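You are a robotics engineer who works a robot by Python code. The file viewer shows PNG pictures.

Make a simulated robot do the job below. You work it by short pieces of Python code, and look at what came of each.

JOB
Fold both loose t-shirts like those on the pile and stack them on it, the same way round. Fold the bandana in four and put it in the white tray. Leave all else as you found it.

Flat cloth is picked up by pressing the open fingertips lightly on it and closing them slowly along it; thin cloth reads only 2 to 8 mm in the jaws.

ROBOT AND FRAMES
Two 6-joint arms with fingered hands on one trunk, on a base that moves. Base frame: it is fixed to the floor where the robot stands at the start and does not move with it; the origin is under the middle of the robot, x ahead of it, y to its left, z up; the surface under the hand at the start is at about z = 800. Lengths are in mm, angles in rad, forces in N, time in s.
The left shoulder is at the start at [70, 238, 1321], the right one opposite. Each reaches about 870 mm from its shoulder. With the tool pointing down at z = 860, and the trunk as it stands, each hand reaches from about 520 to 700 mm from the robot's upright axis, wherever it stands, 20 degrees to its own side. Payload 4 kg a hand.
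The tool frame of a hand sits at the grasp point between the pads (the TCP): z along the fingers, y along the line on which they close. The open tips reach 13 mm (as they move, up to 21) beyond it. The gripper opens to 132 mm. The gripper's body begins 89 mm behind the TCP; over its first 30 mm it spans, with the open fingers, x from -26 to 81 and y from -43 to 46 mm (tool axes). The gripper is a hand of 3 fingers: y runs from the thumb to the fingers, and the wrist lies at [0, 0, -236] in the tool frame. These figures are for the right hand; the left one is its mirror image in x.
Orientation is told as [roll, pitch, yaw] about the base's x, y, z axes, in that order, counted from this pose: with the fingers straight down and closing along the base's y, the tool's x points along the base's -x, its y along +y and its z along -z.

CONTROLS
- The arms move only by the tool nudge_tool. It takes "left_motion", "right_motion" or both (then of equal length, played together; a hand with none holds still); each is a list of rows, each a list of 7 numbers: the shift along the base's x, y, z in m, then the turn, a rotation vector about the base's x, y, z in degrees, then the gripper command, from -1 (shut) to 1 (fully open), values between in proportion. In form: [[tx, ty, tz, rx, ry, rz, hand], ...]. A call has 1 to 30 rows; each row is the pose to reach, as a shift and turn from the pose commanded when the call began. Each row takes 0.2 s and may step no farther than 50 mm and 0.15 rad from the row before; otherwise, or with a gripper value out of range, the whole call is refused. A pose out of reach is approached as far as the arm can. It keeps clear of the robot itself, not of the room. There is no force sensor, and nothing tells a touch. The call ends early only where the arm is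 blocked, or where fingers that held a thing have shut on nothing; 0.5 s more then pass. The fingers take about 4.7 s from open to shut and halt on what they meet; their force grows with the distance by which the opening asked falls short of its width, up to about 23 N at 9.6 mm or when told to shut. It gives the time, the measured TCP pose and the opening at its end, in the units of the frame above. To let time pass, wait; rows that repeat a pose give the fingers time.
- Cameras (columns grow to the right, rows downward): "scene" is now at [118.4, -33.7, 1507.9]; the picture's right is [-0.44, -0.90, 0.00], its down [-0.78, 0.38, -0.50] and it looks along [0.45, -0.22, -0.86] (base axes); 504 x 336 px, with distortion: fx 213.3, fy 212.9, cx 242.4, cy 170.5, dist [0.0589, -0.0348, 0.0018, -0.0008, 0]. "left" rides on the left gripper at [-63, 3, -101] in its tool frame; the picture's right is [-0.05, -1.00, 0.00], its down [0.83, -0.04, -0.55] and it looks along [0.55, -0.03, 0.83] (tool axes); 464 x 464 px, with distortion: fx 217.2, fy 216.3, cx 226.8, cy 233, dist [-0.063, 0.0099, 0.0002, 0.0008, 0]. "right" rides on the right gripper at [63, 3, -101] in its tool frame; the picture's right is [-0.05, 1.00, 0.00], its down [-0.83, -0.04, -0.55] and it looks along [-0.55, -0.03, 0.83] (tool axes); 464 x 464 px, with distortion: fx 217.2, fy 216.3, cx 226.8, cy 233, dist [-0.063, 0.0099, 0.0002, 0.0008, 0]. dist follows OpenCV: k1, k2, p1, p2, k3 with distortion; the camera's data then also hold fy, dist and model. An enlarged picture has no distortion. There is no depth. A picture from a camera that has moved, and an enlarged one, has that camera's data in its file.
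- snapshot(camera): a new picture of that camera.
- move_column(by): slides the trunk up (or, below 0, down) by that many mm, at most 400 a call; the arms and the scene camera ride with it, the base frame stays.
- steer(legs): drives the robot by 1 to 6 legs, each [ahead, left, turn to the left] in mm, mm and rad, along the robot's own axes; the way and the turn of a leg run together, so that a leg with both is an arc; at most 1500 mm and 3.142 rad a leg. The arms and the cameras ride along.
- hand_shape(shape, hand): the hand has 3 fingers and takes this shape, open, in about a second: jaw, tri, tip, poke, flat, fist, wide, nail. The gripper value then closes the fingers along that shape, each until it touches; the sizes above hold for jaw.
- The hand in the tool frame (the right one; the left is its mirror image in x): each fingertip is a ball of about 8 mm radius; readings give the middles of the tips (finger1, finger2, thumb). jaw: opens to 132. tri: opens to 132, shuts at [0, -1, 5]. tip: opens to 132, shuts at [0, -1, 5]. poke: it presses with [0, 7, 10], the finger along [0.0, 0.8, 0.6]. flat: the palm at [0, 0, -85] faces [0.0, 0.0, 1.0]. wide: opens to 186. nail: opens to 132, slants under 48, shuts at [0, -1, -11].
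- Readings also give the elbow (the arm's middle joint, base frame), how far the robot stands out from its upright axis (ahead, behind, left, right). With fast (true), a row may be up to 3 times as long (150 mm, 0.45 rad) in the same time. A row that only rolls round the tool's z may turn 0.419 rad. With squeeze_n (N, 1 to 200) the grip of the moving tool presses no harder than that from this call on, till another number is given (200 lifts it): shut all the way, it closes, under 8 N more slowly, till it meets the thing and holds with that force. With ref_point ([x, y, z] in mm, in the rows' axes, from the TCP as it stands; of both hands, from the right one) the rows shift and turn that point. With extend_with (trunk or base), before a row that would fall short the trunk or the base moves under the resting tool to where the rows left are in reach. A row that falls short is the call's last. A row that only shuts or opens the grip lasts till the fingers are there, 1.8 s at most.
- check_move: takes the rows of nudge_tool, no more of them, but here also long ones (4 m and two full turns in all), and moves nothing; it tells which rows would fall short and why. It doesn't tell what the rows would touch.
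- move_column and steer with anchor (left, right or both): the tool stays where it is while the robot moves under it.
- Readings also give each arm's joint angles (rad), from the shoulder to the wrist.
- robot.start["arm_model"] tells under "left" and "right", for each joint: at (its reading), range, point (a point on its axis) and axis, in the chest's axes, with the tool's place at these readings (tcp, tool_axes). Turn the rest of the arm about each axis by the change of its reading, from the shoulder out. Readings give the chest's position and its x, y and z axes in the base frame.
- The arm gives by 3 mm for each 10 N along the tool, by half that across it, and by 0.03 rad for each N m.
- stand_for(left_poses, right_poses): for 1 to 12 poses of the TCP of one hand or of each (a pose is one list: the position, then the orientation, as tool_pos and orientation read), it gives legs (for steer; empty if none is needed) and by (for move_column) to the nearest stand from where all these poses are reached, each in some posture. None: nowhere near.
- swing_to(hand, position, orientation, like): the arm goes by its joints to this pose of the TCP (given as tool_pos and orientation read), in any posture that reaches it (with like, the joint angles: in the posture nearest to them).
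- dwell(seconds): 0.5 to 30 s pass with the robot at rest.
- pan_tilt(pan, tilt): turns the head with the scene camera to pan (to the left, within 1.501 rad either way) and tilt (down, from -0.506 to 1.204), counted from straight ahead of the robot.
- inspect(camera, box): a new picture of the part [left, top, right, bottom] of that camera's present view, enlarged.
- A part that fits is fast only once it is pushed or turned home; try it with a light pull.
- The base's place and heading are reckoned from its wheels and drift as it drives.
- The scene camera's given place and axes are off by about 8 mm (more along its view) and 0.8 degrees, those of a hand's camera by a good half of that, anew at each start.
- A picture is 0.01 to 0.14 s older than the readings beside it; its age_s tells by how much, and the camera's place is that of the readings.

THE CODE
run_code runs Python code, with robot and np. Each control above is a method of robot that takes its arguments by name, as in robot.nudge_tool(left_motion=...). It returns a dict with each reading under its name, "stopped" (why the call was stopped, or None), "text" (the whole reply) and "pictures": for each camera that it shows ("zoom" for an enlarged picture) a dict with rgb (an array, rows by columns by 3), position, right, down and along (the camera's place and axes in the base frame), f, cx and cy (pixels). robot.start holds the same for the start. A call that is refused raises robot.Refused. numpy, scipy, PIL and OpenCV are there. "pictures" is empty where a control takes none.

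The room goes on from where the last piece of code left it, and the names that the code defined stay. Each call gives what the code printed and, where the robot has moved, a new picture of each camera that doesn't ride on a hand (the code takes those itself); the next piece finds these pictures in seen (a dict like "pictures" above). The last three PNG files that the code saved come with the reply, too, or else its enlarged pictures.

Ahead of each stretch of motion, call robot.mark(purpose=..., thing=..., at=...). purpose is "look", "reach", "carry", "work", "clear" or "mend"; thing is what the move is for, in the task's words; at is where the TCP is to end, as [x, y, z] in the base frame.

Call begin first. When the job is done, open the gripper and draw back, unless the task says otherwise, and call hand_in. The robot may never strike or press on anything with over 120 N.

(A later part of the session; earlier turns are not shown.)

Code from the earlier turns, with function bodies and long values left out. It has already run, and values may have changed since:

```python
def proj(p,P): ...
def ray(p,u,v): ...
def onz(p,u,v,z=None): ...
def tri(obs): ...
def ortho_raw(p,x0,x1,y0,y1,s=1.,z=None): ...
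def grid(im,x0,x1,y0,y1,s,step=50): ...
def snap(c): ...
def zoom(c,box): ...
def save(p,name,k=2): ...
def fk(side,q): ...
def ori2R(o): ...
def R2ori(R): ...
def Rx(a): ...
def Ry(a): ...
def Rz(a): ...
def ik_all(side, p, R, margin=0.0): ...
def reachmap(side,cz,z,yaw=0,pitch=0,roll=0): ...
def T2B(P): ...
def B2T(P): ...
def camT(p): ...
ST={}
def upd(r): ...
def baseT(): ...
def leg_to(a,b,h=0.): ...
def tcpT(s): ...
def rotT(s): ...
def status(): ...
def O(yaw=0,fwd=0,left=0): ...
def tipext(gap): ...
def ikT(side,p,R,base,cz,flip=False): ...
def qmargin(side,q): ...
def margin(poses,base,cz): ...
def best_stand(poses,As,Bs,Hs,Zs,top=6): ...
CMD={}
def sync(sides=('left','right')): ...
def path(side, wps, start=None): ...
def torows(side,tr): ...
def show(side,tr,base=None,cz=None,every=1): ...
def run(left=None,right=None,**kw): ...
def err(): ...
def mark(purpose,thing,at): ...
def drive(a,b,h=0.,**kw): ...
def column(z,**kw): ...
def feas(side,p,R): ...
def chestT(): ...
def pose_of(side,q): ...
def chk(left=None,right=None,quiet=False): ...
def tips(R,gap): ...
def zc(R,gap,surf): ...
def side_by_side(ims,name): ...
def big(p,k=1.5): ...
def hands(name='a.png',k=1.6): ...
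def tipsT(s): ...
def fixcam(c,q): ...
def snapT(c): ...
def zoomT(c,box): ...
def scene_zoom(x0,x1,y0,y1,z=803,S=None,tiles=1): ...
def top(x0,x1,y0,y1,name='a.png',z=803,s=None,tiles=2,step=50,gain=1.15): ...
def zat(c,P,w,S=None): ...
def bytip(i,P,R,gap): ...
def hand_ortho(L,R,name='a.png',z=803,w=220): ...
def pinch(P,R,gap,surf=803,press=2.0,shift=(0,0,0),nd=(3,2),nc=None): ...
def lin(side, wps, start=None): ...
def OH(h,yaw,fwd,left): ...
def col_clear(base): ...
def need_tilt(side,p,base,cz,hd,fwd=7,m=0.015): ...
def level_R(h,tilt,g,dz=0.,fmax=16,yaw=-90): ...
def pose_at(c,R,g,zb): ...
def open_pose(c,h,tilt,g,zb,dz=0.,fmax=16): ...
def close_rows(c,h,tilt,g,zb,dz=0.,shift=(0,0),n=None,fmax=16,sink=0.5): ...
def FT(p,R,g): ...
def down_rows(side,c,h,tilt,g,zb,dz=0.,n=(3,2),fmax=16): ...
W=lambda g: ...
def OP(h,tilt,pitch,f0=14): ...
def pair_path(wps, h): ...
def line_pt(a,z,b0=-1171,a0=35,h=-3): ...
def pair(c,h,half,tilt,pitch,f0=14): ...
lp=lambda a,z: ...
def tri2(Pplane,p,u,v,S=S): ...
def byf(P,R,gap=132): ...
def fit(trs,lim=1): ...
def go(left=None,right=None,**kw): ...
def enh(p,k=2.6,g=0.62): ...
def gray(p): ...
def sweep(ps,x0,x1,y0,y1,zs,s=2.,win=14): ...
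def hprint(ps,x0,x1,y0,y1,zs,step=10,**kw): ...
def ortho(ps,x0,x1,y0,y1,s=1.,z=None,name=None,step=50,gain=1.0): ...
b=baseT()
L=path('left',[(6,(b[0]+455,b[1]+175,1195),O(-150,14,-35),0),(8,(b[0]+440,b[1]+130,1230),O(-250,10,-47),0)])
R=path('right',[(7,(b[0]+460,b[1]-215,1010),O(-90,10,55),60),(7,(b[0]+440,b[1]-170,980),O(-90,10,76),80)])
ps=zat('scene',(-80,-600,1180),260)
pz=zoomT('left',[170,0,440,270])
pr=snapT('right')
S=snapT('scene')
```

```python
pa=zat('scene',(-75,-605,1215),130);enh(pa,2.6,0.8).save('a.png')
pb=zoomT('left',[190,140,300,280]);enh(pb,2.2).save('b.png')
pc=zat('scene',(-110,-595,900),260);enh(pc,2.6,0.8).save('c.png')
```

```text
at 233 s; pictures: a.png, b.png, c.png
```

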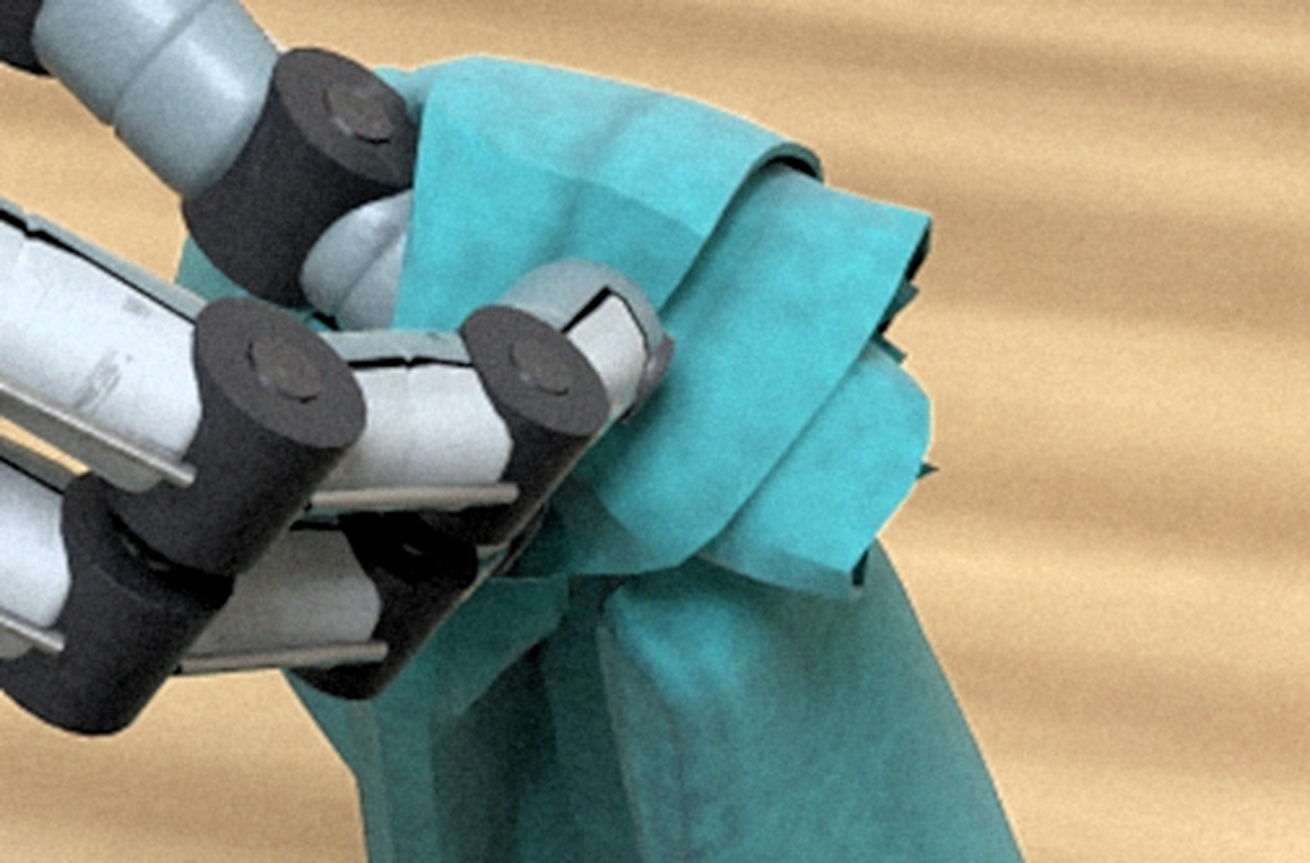

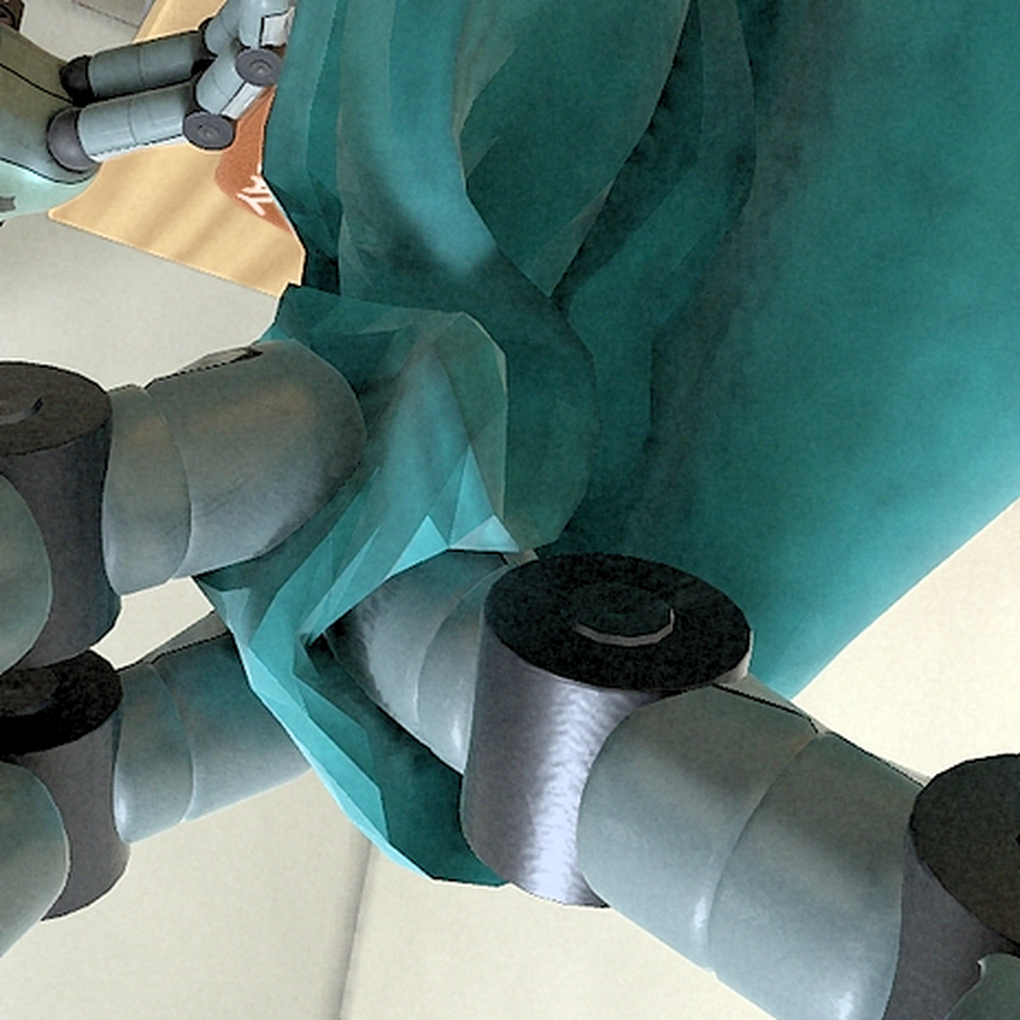

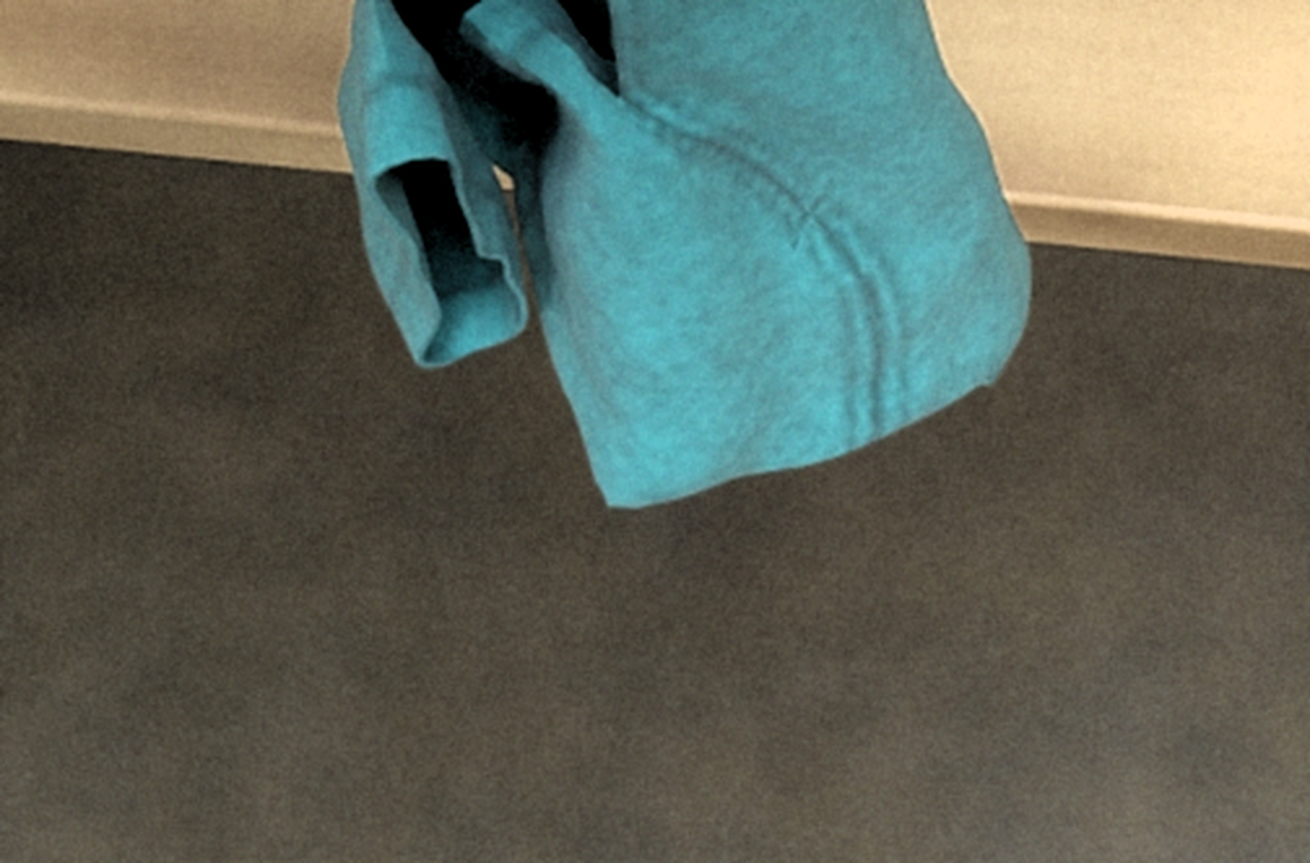

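```python
b=baseT()
for z in (1050,1100):
  for y in (40,60,80):
    print(z,y,'L',[(l,round(float(qmargin('left',ikT('left',(b[0]+445,b[1]+y,z),O(-250,10,l),b,1490))),2)) for l in (-40,-47,-55,-65)],
      'R',[(l,round(float(qmargin('right',ikT('right',(b[0]+445,b[1]+y-40,z-10),O(-90,10,l),b,1490))),2)) for l in (55,65,75,85)])
```

```text
1050 40 L [(-40, -0.02), (-47, 0.07), (-55, 0.15), (-65, 0.21)] R [(55, 0.01), (65, 0.09), (75, 0.13), (85, 0.15)]
1050 60 L [(-40, 0.06), (-47, 0.14), (-55, 0.21), (-65, 0.23)] R [(55, -0.05), (65, 0.03), (75, 0.08), (85, 0.11)]
1050 80 L [(-40, 0.14), (-47, 0.22), (-55, 0.28), (-65, 0.22)] R [(55, -0.11), (65, -0.03), (75, 0.03), (85, 0.06)]
1100 40 L [(-40, -0.05), (-47, 0.05), (-55, 0.14), (-65, 0.22)] R [(55, -0.01), (65, 0.07), (75, 0.13), (85, 0.15)]
1100 60 L [(-40, 0.04), (-47, 0.14), (-55, 0.22), (-65, 0.29)] R [(55, -0.09), (65, 0.01), (75, 0.07), (85, 0.1)]
1100 80 L [(-40, 0.13), (-47, 0.22), (-55, 0.3), (-65, 0.36)] R [(55, -0.16), (65, -0.06), (75, 0.01), (85, 0.05)]
at 233 s; pictures: none, as the robot has not moved
```

```python
mark('reach','teal t-shirt: second hem corner',(b[0]+445,b[1]+5,1075))
L=path('left',[(8,(b[0]+440,b[1]+45,1085),O(-250,10,-53),0)])
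R=path('right',[(8,(b[0]+440,b[1]-85,1072),O(-90,10,82),70)])
show('left',L,every=0);show('right',R,every=0);go(L,R);status()
Lp,Rp=hands('h.png')
pa=zat('scene',(b[0]+440,b[1]+10,1075),200);enh(pa,2.6,0.8).save('a.png')
pb=zat('right',(b[0]+440,b[1]+15,1075),150);enh(pb,2.2,0.8).save('b.png')
```

```text
left min margin 0.143 at 7 of 8
right min margin 0.369 at 7 of 8
t 234.8 stopped None base [-5.18784e+02 -7.19062e+02 -1.00000e-03] chest z 1490.3
  left [ -77.8 -674.9 1083.8] [ 16.6  51.6 123.4] gap 6.1 q [-0.05, -0.03, 0.0, 1.89, 0.87, -1.57, -2.58]
  right [ -77.3 -804.1 1070.8] [  8.2  81.9 -92.1] gap 69.1 q [-0.04, 0.2, 0.0, 1.48, 1.66, -1.39, -0.13]
at 236 s; pictures: scene, h.png, a.png, b.png
```

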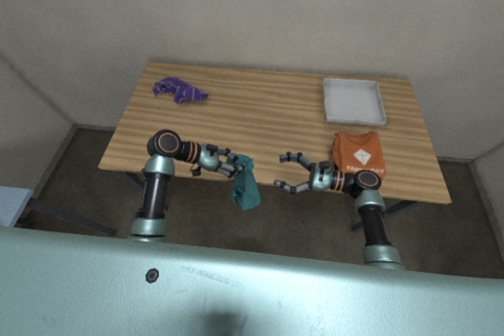

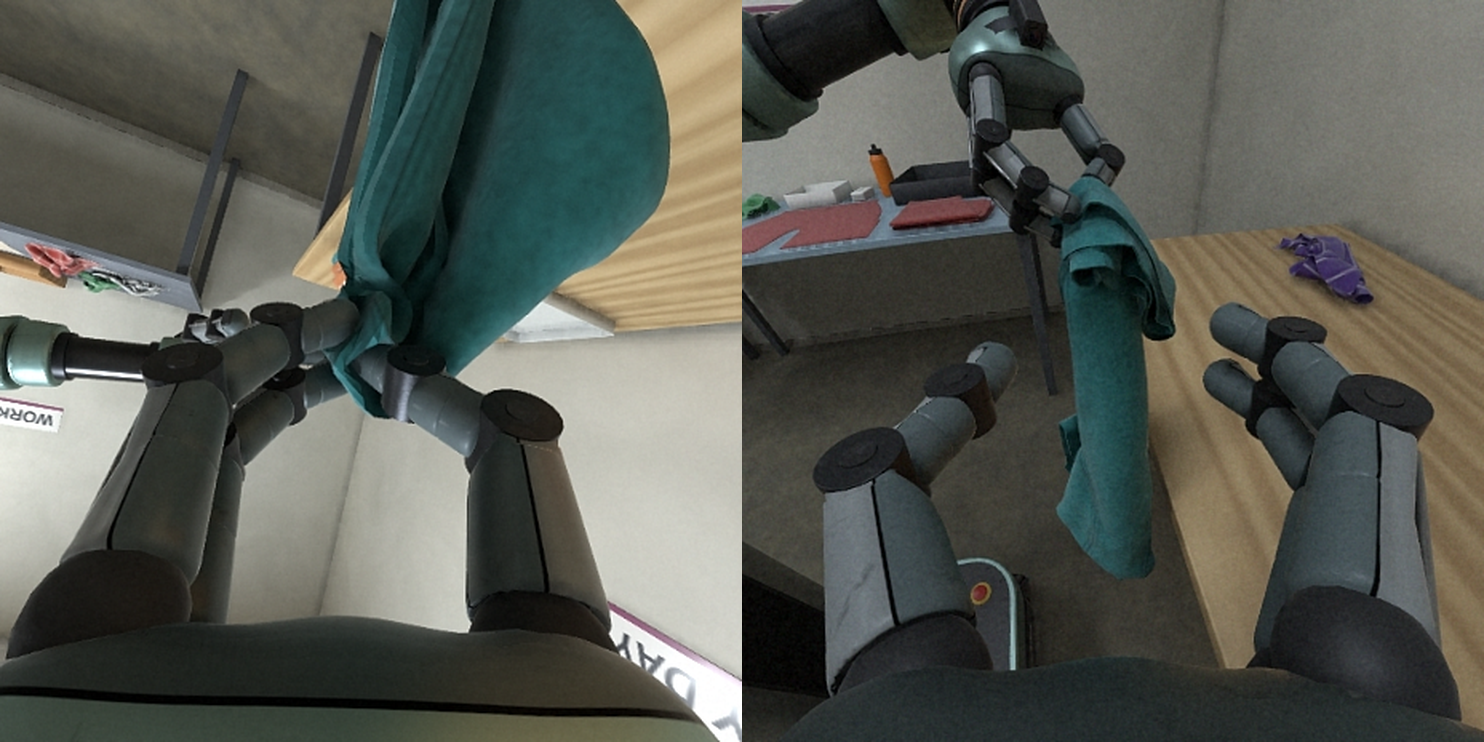

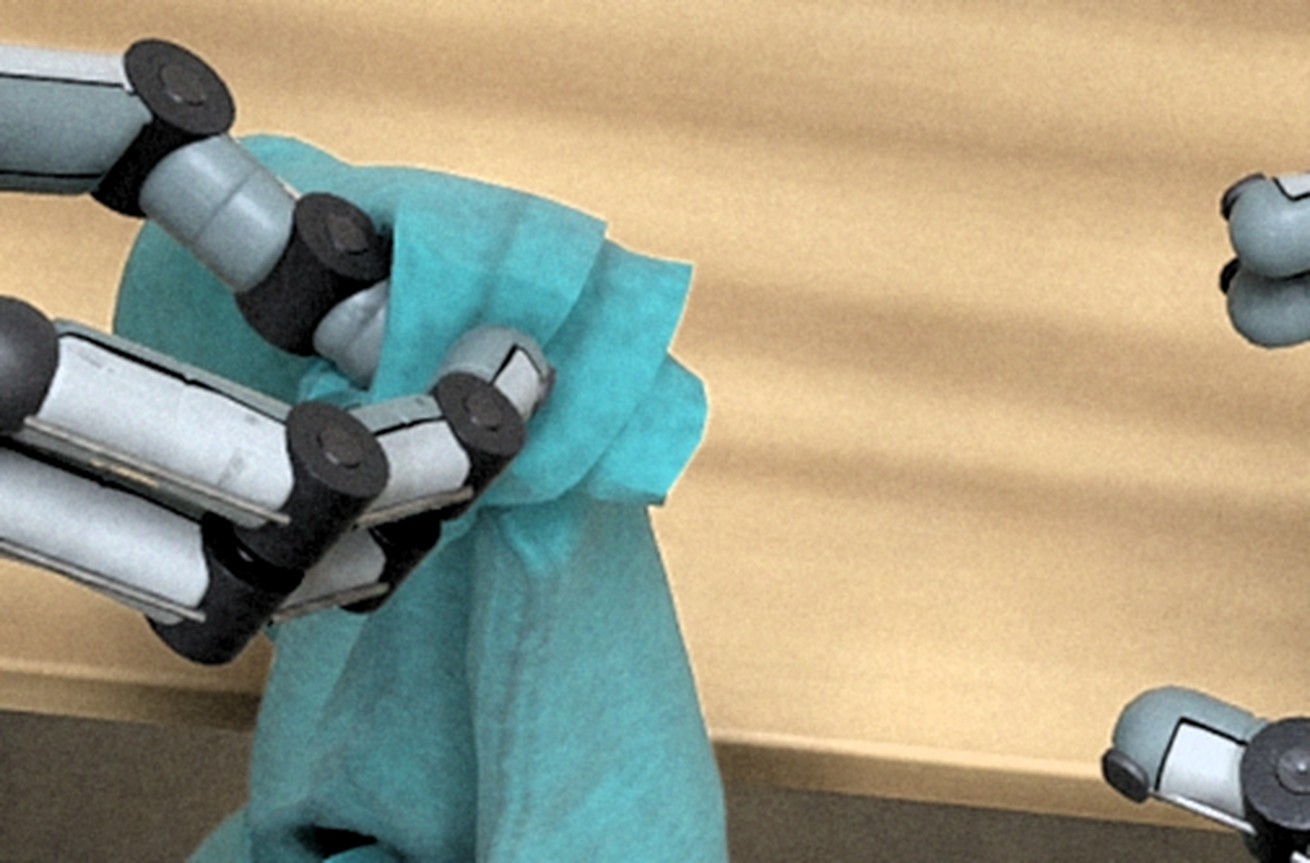

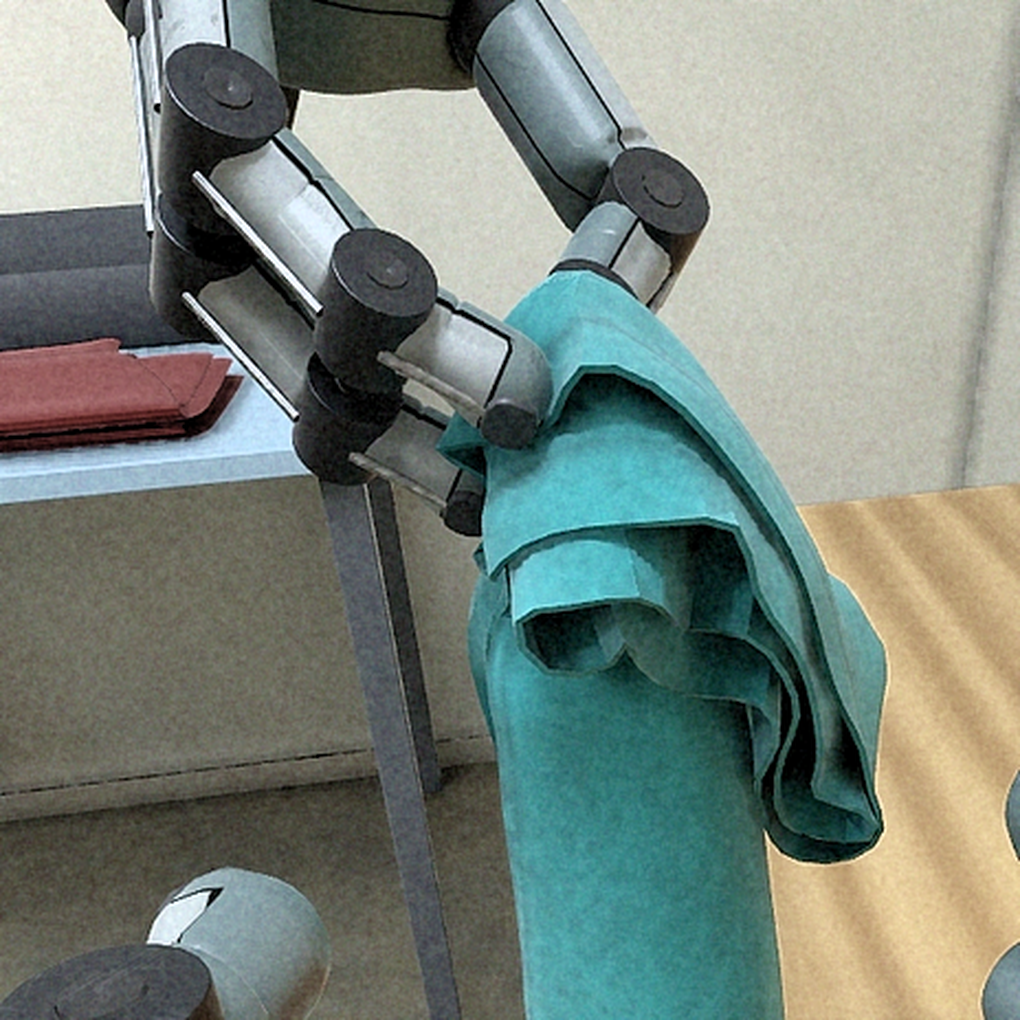

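```python
def T_(ua,va,ub,vb): 
    X,e=tri([(pa,ua/2.6,va/2.6),(pb,ub/2.2,vb/2.2)]);return X.round(1),np.round(e,1)
print('F near corner',T_(665,503,520,618))
print('F far bend',T_(706,398,645,603))
print('Nb far bend',T_(692,265,738,528))
print('Nb near',T_(560,497,492,575))
print('Nf top',T_(590,262,610,370))
print('finger nail tip',T_(545,385,510,422))
print('tips',np.round(tipsT('left'),1), tcpT('left'))
print('right tips',np.round(tipsT('right'),1))
for s_,pp_ in (('scene',pa),('right',pb)):
    print(s_,[ (np.array(proj(pp_,t))*(2.6 if s_=='scene' else 2.2)).round() for t in tipsT('left')],[ (np.array(proj(pp_,t))*(2.6 if s_=='scene' else 2.2)).round() for t in tipsT('right')])
```

```text
F near corner (array([ -82.5, -712.4, 1063.3]), array([4.9, 5.9]))
F far bend (array([ -64. , -717.5, 1065.7]), array([6. , 7.4]))
Nb far bend (array([ -47.2, -713.6, 1075. ]), array([2.2, 2.8]))
Nb near (array([ -84.5, -696.1, 1064.2]), array([2.8, 3.1]))
Nf top (array([ -62.1, -698.1, 1095.4]), array([2. , 2.4]))
finger nail tip (array([ -78.3, -692.9, 1087.2]), array([0.9, 1.1]))
tips [[ -86.4 -673.  1074.5]
 [ -78.9 -686.2 1092.1]
 [ -71.6 -673.4 1082.2]] [ -77.80830506 -674.90719189 1083.8       ]
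right tips [[ -35.3 -805.  1082.9]
 [ -35.9 -808.7 1059.3]
 [-120.2 -792.4 1068.5]]
scene [array([411., 457.]), array([501., 367.]), array([423., 349.])] [array([1282.,  219.]), array([1281.,  299.]), array([1174.,  743.])]
right [array([457., 468.]), array([496., 377.]), array([538., 414.])] [array([1093.,  804.]), array([1055., 1014.]), array([219., 963.])]
at 236 s; pictures: none, as the robot has not moved
```

```python
RF=O(-180,0,95)
G=np.array([-73,-712,1060.])
R=path('right',[(9,G+[0,-32,-3],RF,28)])
show('right',R,every=4)
print(np.round(G+tips(RF,28),1))
print(chk(None,R+lin('right',[(3,G,RF,28)],R[-1])))
go(None,R);status()
Lp,Rp=hands('h.png')
pa=zat('scene',G+[0,5,0],160);enh(pa,2.6,0.8).save('a.png')
pb=zat('right',G,110);enh(pb,2.2,0.8).save('b.png')
```

```text
r 0 [ -78. -797. 1070.] step 7 0.18 gap 65 m 0.35 [0.01, 0.18, 0.0, 1.41, 1.64, -1.44, 0.02]
r 4 [ -76. -771. 1064.] step 7 0.18 gap 47 m 0.28 [0.13, 0.11, 0.0, 1.2, 1.63, -1.57, 0.63]
r 8 [ -73. -744. 1057.] step 7 0.18 gap 28 m 0.21 [0.22, 0.04, 0.0, 0.96, 1.68, -1.63, 1.18]
right min margin 0.211 at 8 of 9
[[ -61.  -705.1 1038.5]
 [ -85.  -705.1 1038.5]
 [ -73.  -710.  1083.3]]
every row is in reach
True
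t 238.7 stopped None base [-5.18784e+02 -7.19062e+02 -1.00000e-03] chest z 1490.2
  left [ -77.8 -674.7 1084.2] [ 16.6  51.5 123.5] gap 6.1 q [-0.05, -0.03, 0.0, 1.9, 0.87, -1.57, -2.57]
  right [ -71.6 -744.2 1056.5] [-95.1  -0.2 179.9] gap 24.8 q [0.2, 0.04, 0.0, 0.99, 1.69, -1.62, 1.19]
at 239 s; pictures: scene, h.png, a.png, b.png
```

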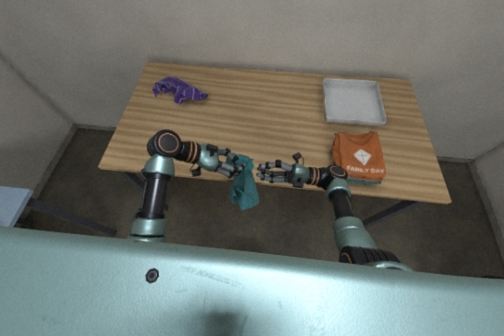

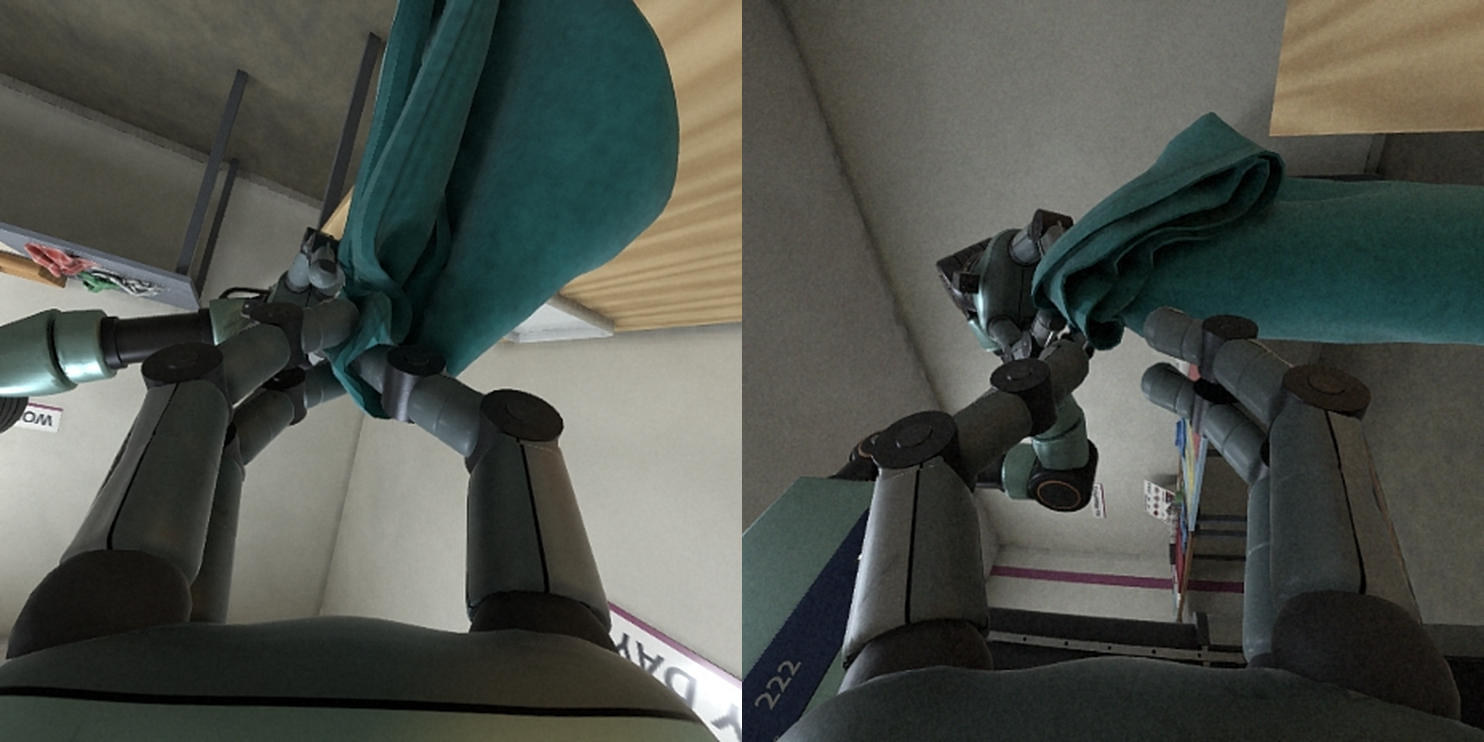

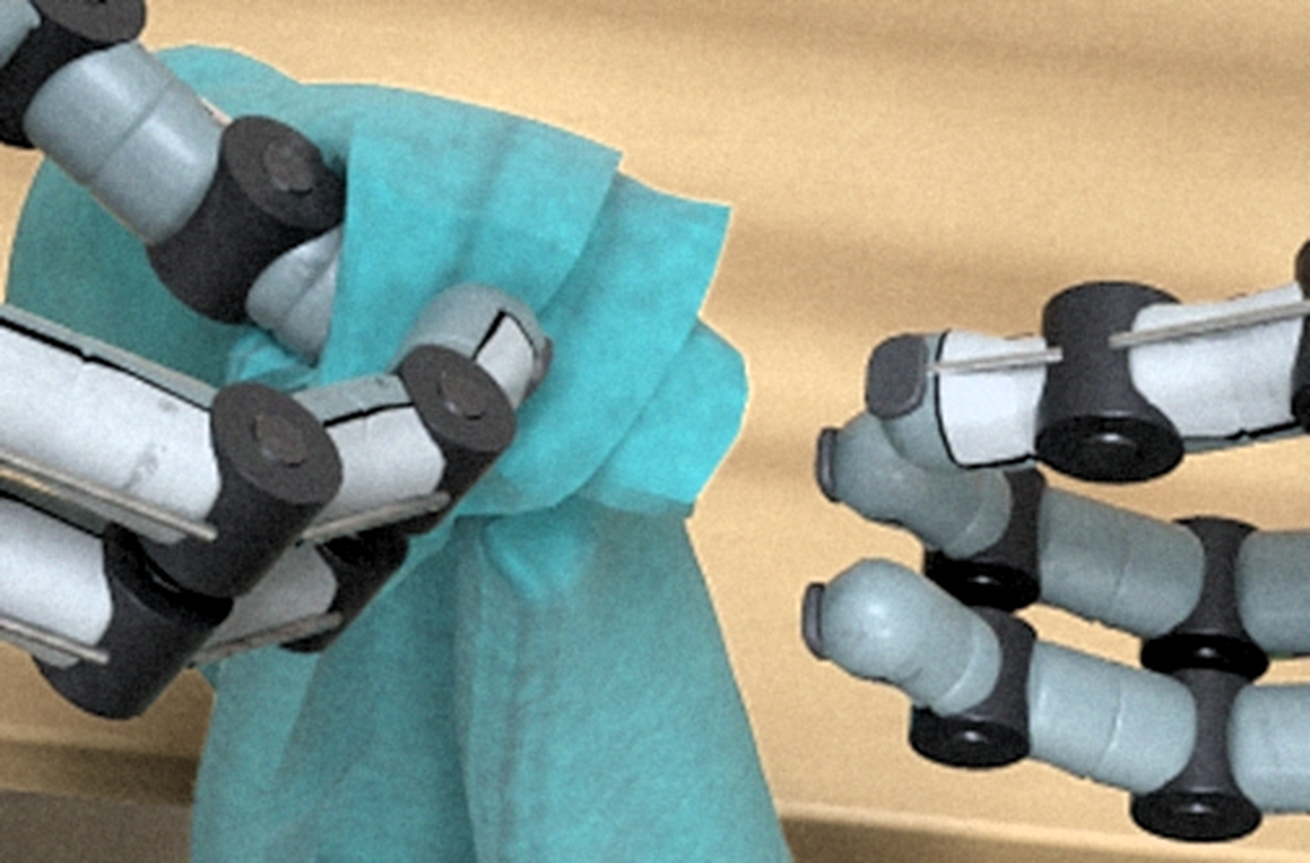

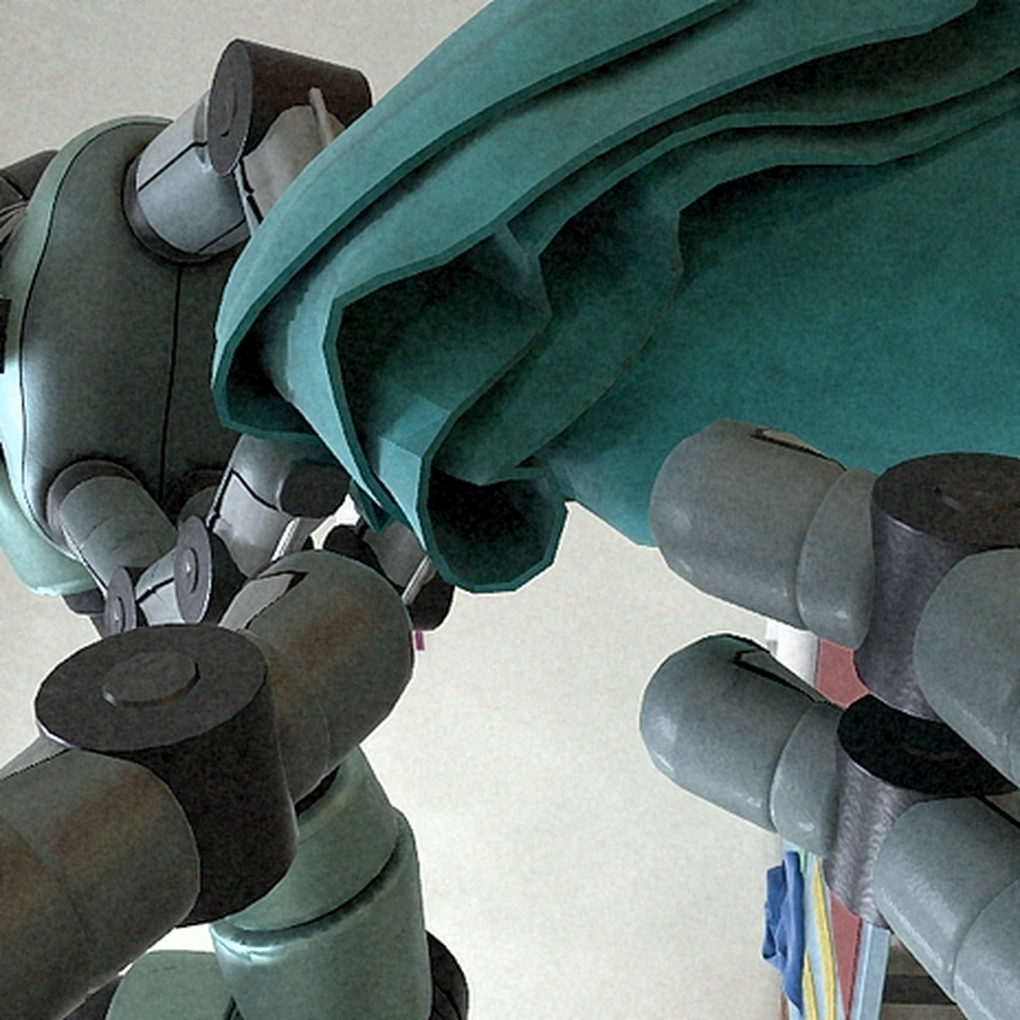

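```python
print('F near corner',T_(695,508,440,570))
print('F far bend',T_(742,358,450,413))
print('F mid',T_(748,405,425,458))
print('Nb far bend',T_(728,208,333,300))
print('Nb near',T_(570,497,385,520))
print('right tips',np.round(tipsT('right'),1))
for s_,pp_ in (('scene',pa),('right',pb)):
    print(s_,[ (np.array(proj(pp_,t))*(2.6 if s_=='scene' else 2.2)).round() for t in tipsT('right')])
print(T_(875,470,712,480),T_(875,615,700,695),T_(930,410,350,610))
```

```text
F near corner (array([ -83.2, -711.7, 1067.1]), array([ 9.4, 11.9]))
F far bend (array([ -61. , -716.4, 1064.1]), array([6.2, 9.1]))
F mid (array([ -67.2, -717.1, 1066.5]), array([11. , 15.6]))
Nb far bend (array([ -48.4, -713.5, 1076.2]), array([1.3, 2.1]))
Nb near (array([ -85.9, -696.2, 1075.6]), array([14.1, 16.1]))
right tips [[ -59.9 -738.9 1037.9]
 [ -83.7 -739.2 1038.8]
 [ -71.8 -743.8 1073.3]]
scene [array([904., 448.]), array([896., 610.]), array([959., 403.])]
right [array([731., 518.]), array([710., 741.]), array([335., 662.])]
(array([ -61.1, -734.4, 1038.2]), array([ 7.6, 13. ])) (array([ -83. , -735.7, 1039. ]), array([5.8, 9. ])) (array([ -70.5, -739.8, 1071.7]), array([5.4, 8.6]))
at 239 s; pictures: none, as the robot has not moved
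```

```python
G=np.array([-74,-715.5,1061.])
go(None,lin('right',[(2,G+[0,-18,0],RF,33),(3,G,RF,33)]))
pa=zat('scene',G+[0,5,0],160);enh(pa,2.0,0.8).save('a.png')
pb=zat('right',G,110);enh(pb,1.8,0.8).save('b.png');status()
```

```text
t 240.5 stopped None base [-5.18784e+02 -7.19062e+02 -1.00000e-03] chest z 1490.2
  left [ -77.7 -674.6 1084.2] [ 16.6  51.6 123.5] gap 6.1 q [-0.05, -0.03, 0.0, 1.9, 0.87, -1.57, -2.57]
  right [ -72.5 -715.1 1060.1] [-95.1  -0.2 179.9] gap 31.7 q [0.18, -0.01, 0.0, 1.02, 1.64, -1.59, 1.21]
at 240 s; pictures: scene, a.png, b.png
```

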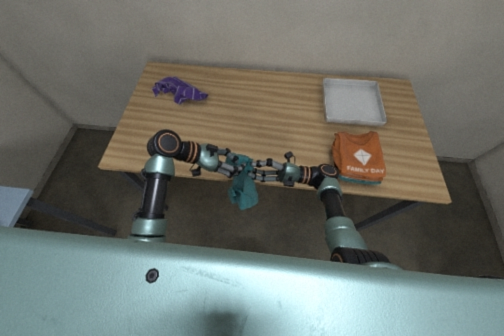

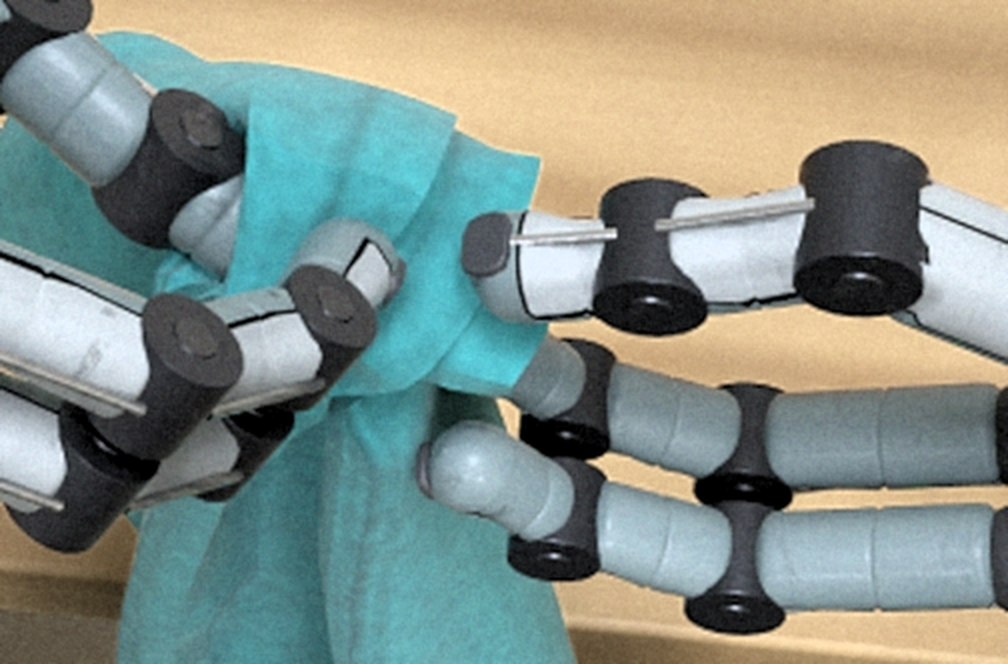

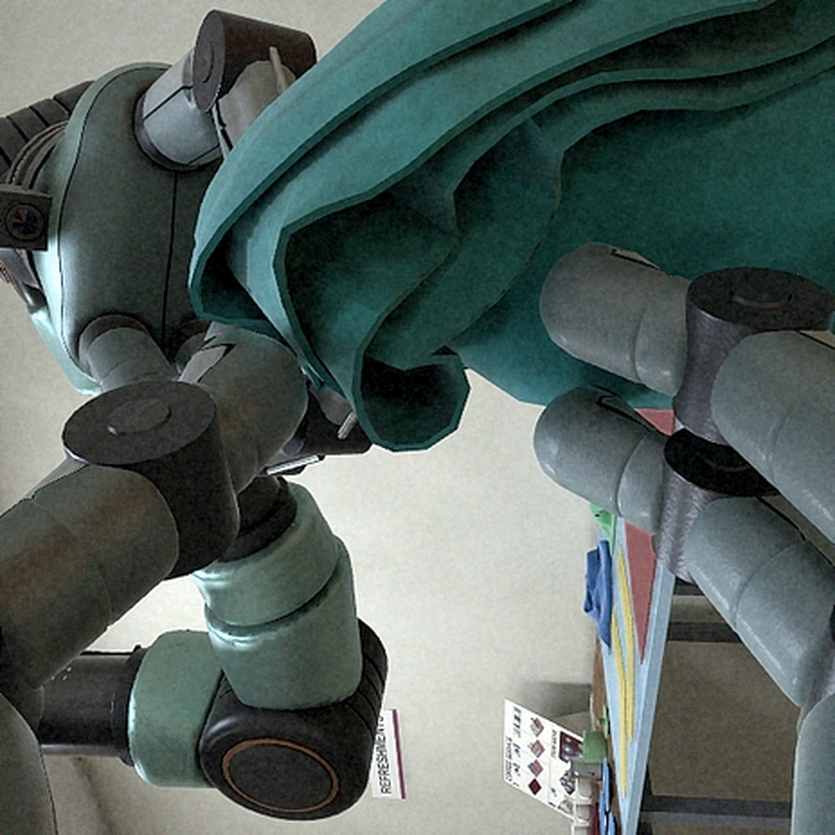

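```python
go(None,lin('right',[(6,G+[0,0.5,1],RF,0),(2,None,None,0)]))
pa=zat('scene',G+[0,5,0],160);enh(pa,2.0,0.8).save('a.png')
pb=zat('right',G,110);enh(pb,1.8,0.8).save('b.png');status();err()
```

```text
t 242.8 stopped None base [-5.18784e+02 -7.19062e+02 -1.00000e-03] chest z 1490.2
  left [ -77.6 -674.5 1084.1] [ 16.6  51.5 123.5] gap 6.1 q [-0.05, -0.03, 0.0, 1.9, 0.87, -1.57, -2.57]
  right [ -72.2 -715.4 1061.1] [-9.500e+01 -1.000e-01  1.799e+02] gap 2.9 q [0.18, -0.01, 0.0, 1.03, 1.64, -1.59, 1.21]
  left meas-cmd [ 1.2 -0.5 -0.9] tips [[-11.2, 5.6, 2.6], [12.0, 6.3, 3.7], [0.1, -6.5, 0.8]] gap 6.1
  right meas-cmd [ 1.8 -0.4 -0.9] tips [[12.0, 3.1, 1.8], [-11.9, 2.3, 1.6], [0.3, -0.6, -1.4]] gap 2.9
at 243 s; pictures: scene, a.png, b.png
```

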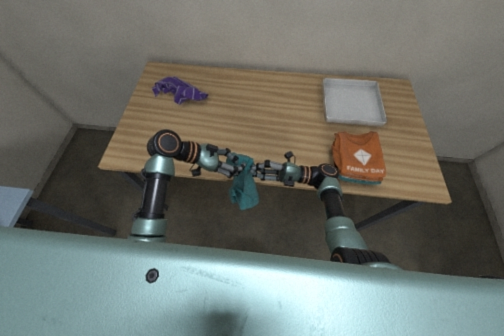

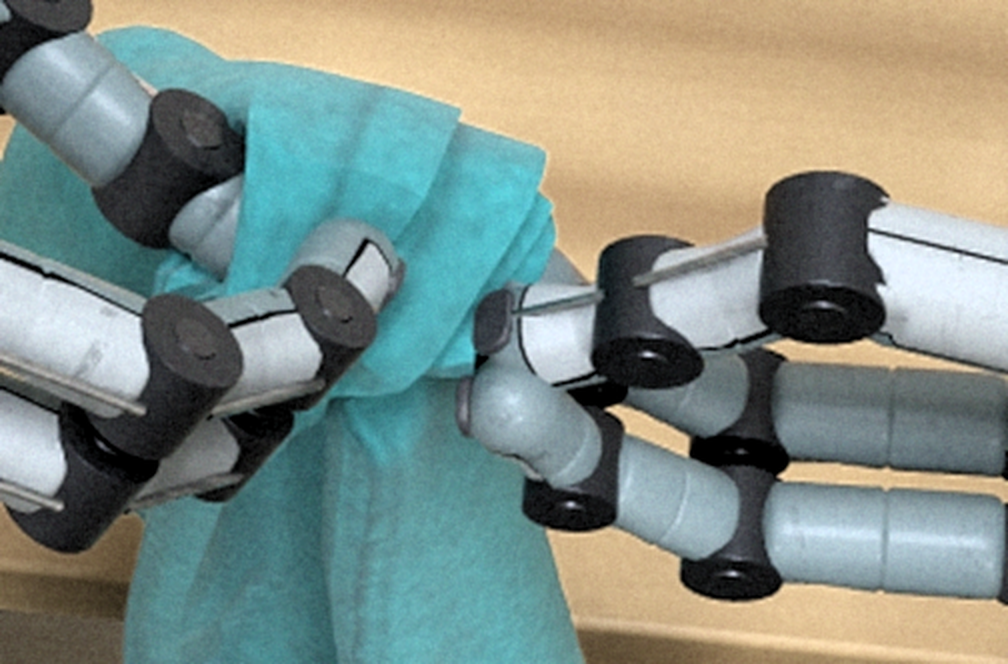

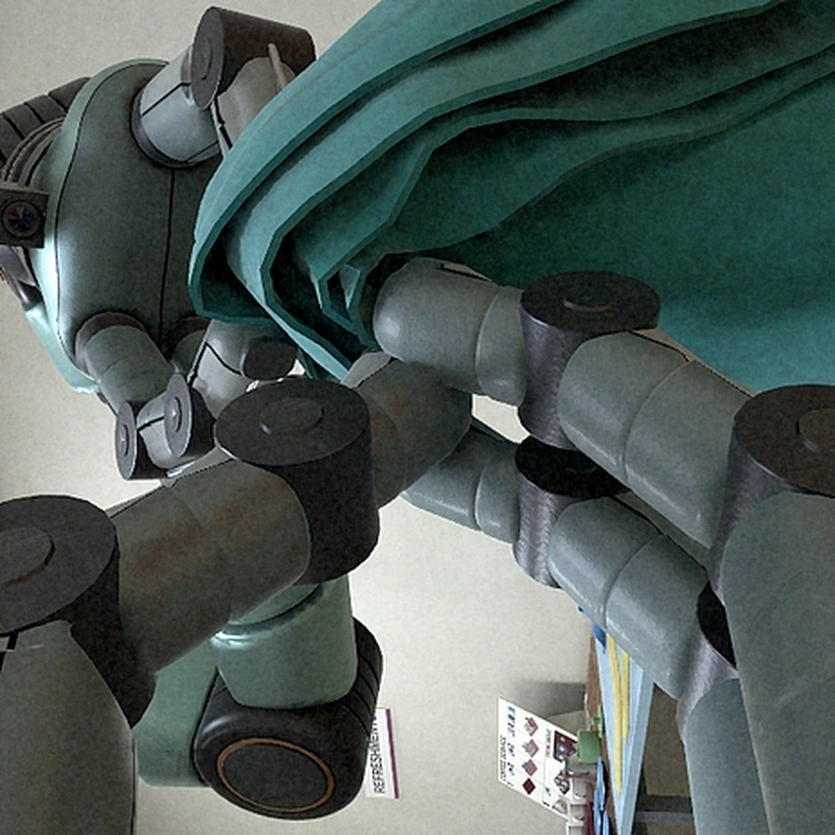

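```python
mark('work','teal t-shirt: draw the second hem corner out of the left pinch',(-72,-880,1040))
go(lin('left',[(1,None,None,0)]),None,squeeze_n=5);status();err()
p=CMD['right'][0].copy()
go(None,lin('right',[(4,p+[2,-16,-6],None,0)]))
pa=zat('scene',G+[0,5,0],160);enh(pa,2.0,0.8).save('a.png')
pb=zat('right',tcpT('right'),110);enh(pb,1.8,0.8).save('b.png');status();err()
enh(zoomT('left',[170,130,310,290]),1.8).save('c.png')
```

```text
t 243.7 stopped None base [-5.18784e+02 -7.19062e+02 -1.00000e-03] chest z 1490.2
  left [ -77.6 -674.5 1084.1] [ 16.6  51.6 123.5] gap 4.3 q [-0.05, -0.03, 0.0, 1.9, 0.87, -1.57, -2.57]
  right [ -72.2 -715.4 1061.1] [-9.510e+01 -1.000e-01  1.799e+02] gap 0.0 q [0.18, -0.01, 0.0, 1.03, 1.64, -1.59, 1.21]
  left meas-cmd [ 1.2 -0.5 -0.9] tips [[-12.3, 6.7, 3.9], [11.6, 7.4, 3.7], [-0.4, -7.7, 1.4]] gap 4.3
  right meas-cmd [ 1.8 -0.4 -0.9] tips [[12.7, 3.7, 3.5], [-12.0, 2.9, 3.3], [0.0, -0.5, -0.4]] gap 0.0
t 245.0 stopped None base [-5.18784e+02 -7.19062e+02 -1.00000e-03] chest z 1490.2
  left [ -77.6 -674.9 1084.2] [ 16.6  51.6 123.4] gap 2.5 q [-0.05, -0.03, 0.0, 1.9, 0.87, -1.57, -2.58]
  right [ -70.1 -731.7 1055. ] [-95.1  -0.2 179.9] gap 0.0 q [0.2, 0.02, 0.0, 0.98, 1.67, -1.61, 1.18]
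  left meas-cmd [ 1.2 -0.8 -0.8] tips [[-12.3, 6.7, 3.9], [11.7, 7.3, 4.6], [-0.1, -8.8, 2.9]] gap 2.5
  right meas-cmd [ 1.9 -0.7 -1. ] tips [[11.6, -0.8, 2.2], [-12.0, 2.9, 3.3], [0.1, -0.8, 0.8]] gap 0.0
at 246 s; pictures: scene, a.png, b.png, c.png
```

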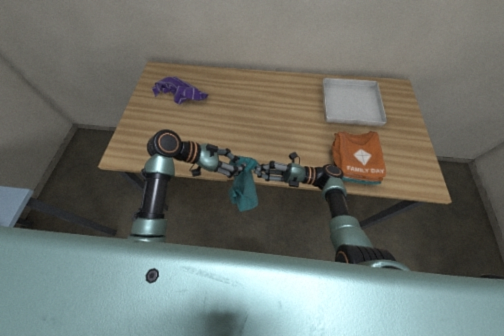

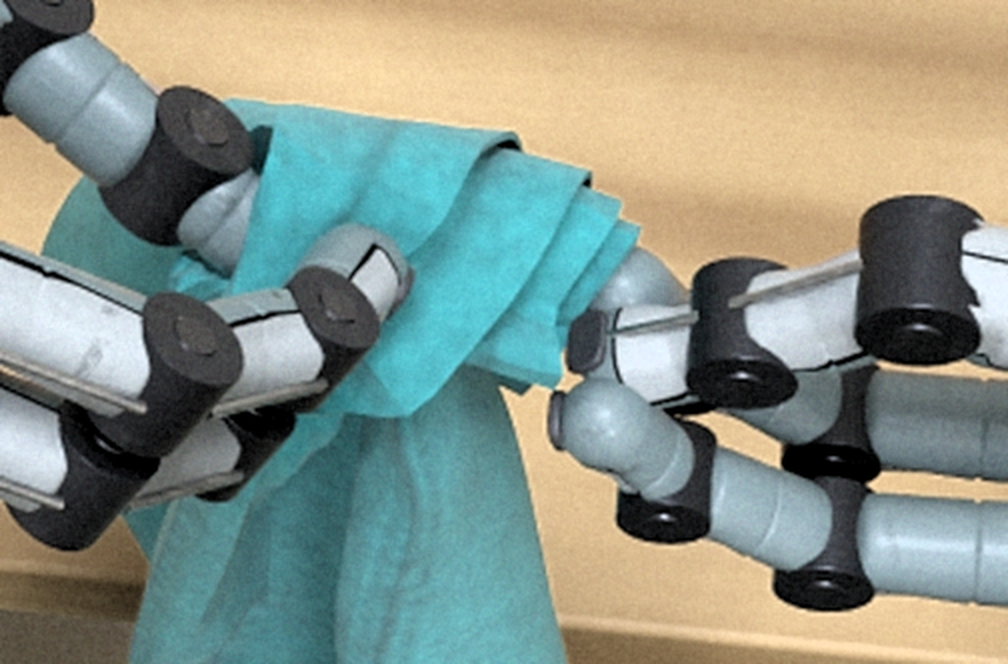

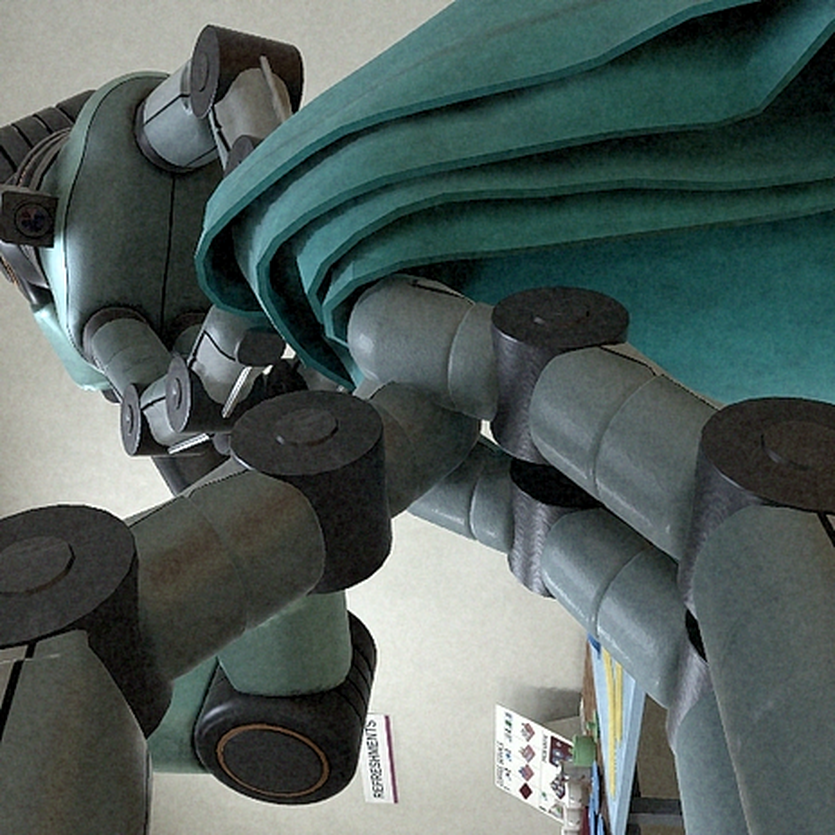

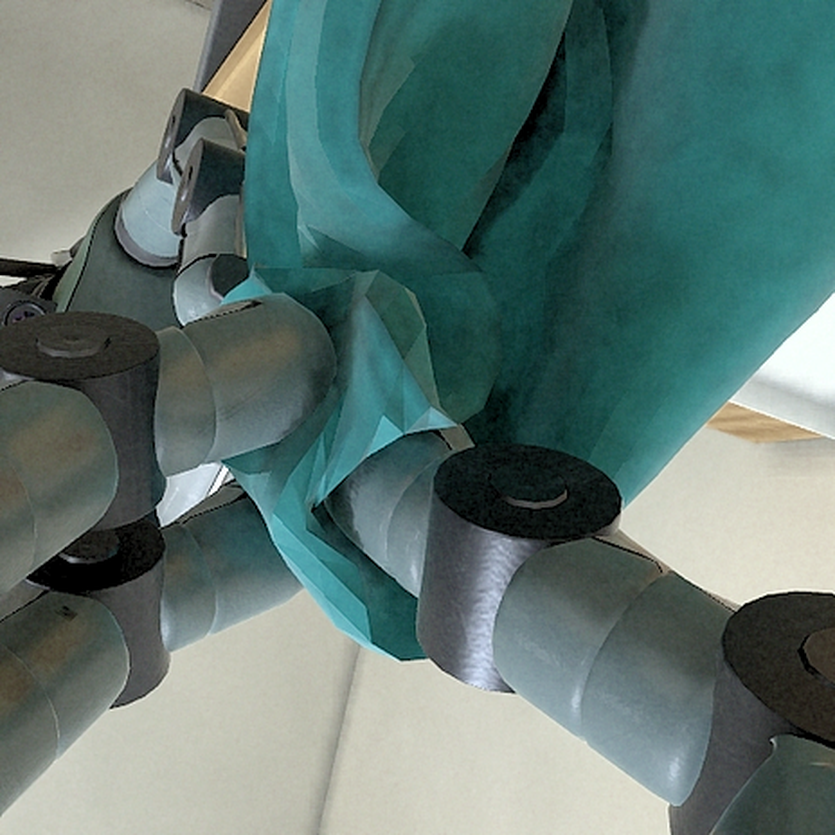

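```python
print(ST['text'])
pa=zat('scene',tcpT('right')+[0,12,0],70);enh(pa,2.4,0.8).save('a.png')
```

```text
clock: 245.0
left_tool_pos: [76.0, -505.1, 1084.2]
left_orientation: [0.29, 0.901, 1.918]
left_finger_gap: 2.5
left_shape: jaw
left_fingertips: [[-12.3, 6.7, 3.9], [11.7, 7.3, 4.6], [-0.1, -8.8, 2.9]]
left_joint angles: [-0.049, -0.028, 0.0, 1.895, 0.874, -1.571, -2.576]
left_elbow: [-227.0, -244.0, 1169.0]
right_tool_pos: [70.0, -562.1, 1055.0]
right_orientation: [-1.66, -0.003, 2.904]
right_finger_gap: 0.0
right_shape: jaw
right_fingertips: [[11.6, -0.8, 2.2], [-12.0, 2.9, 3.3], [0.1, -0.8, 0.8]]
right_joint angles: [0.202, 0.017, 0.0, 0.979, 1.669, -1.613, 1.185]
right_elbow: [-259.0, -721.0, 1183.0]
right joints allow a turn about the tool's z of: [1.745, -4.189]
trunk travel left (down, up): [-936.0, 4.0]
robot x, y, heading: [-363.3, -445.1, -0.237]
stands out: [530.0, 260.0, 290.0, 300.0]
chest position: [-359.2, -447.3, 1490.2]
chest axes: [[0.9724, -0.2331, -0.002], [0.2331, 0.9724, 0.0002], [0.0019, -0.0006, 1.0]]
head pan, tilt: [0.101, 1.098]
at 246 s; pictures: a.png
```

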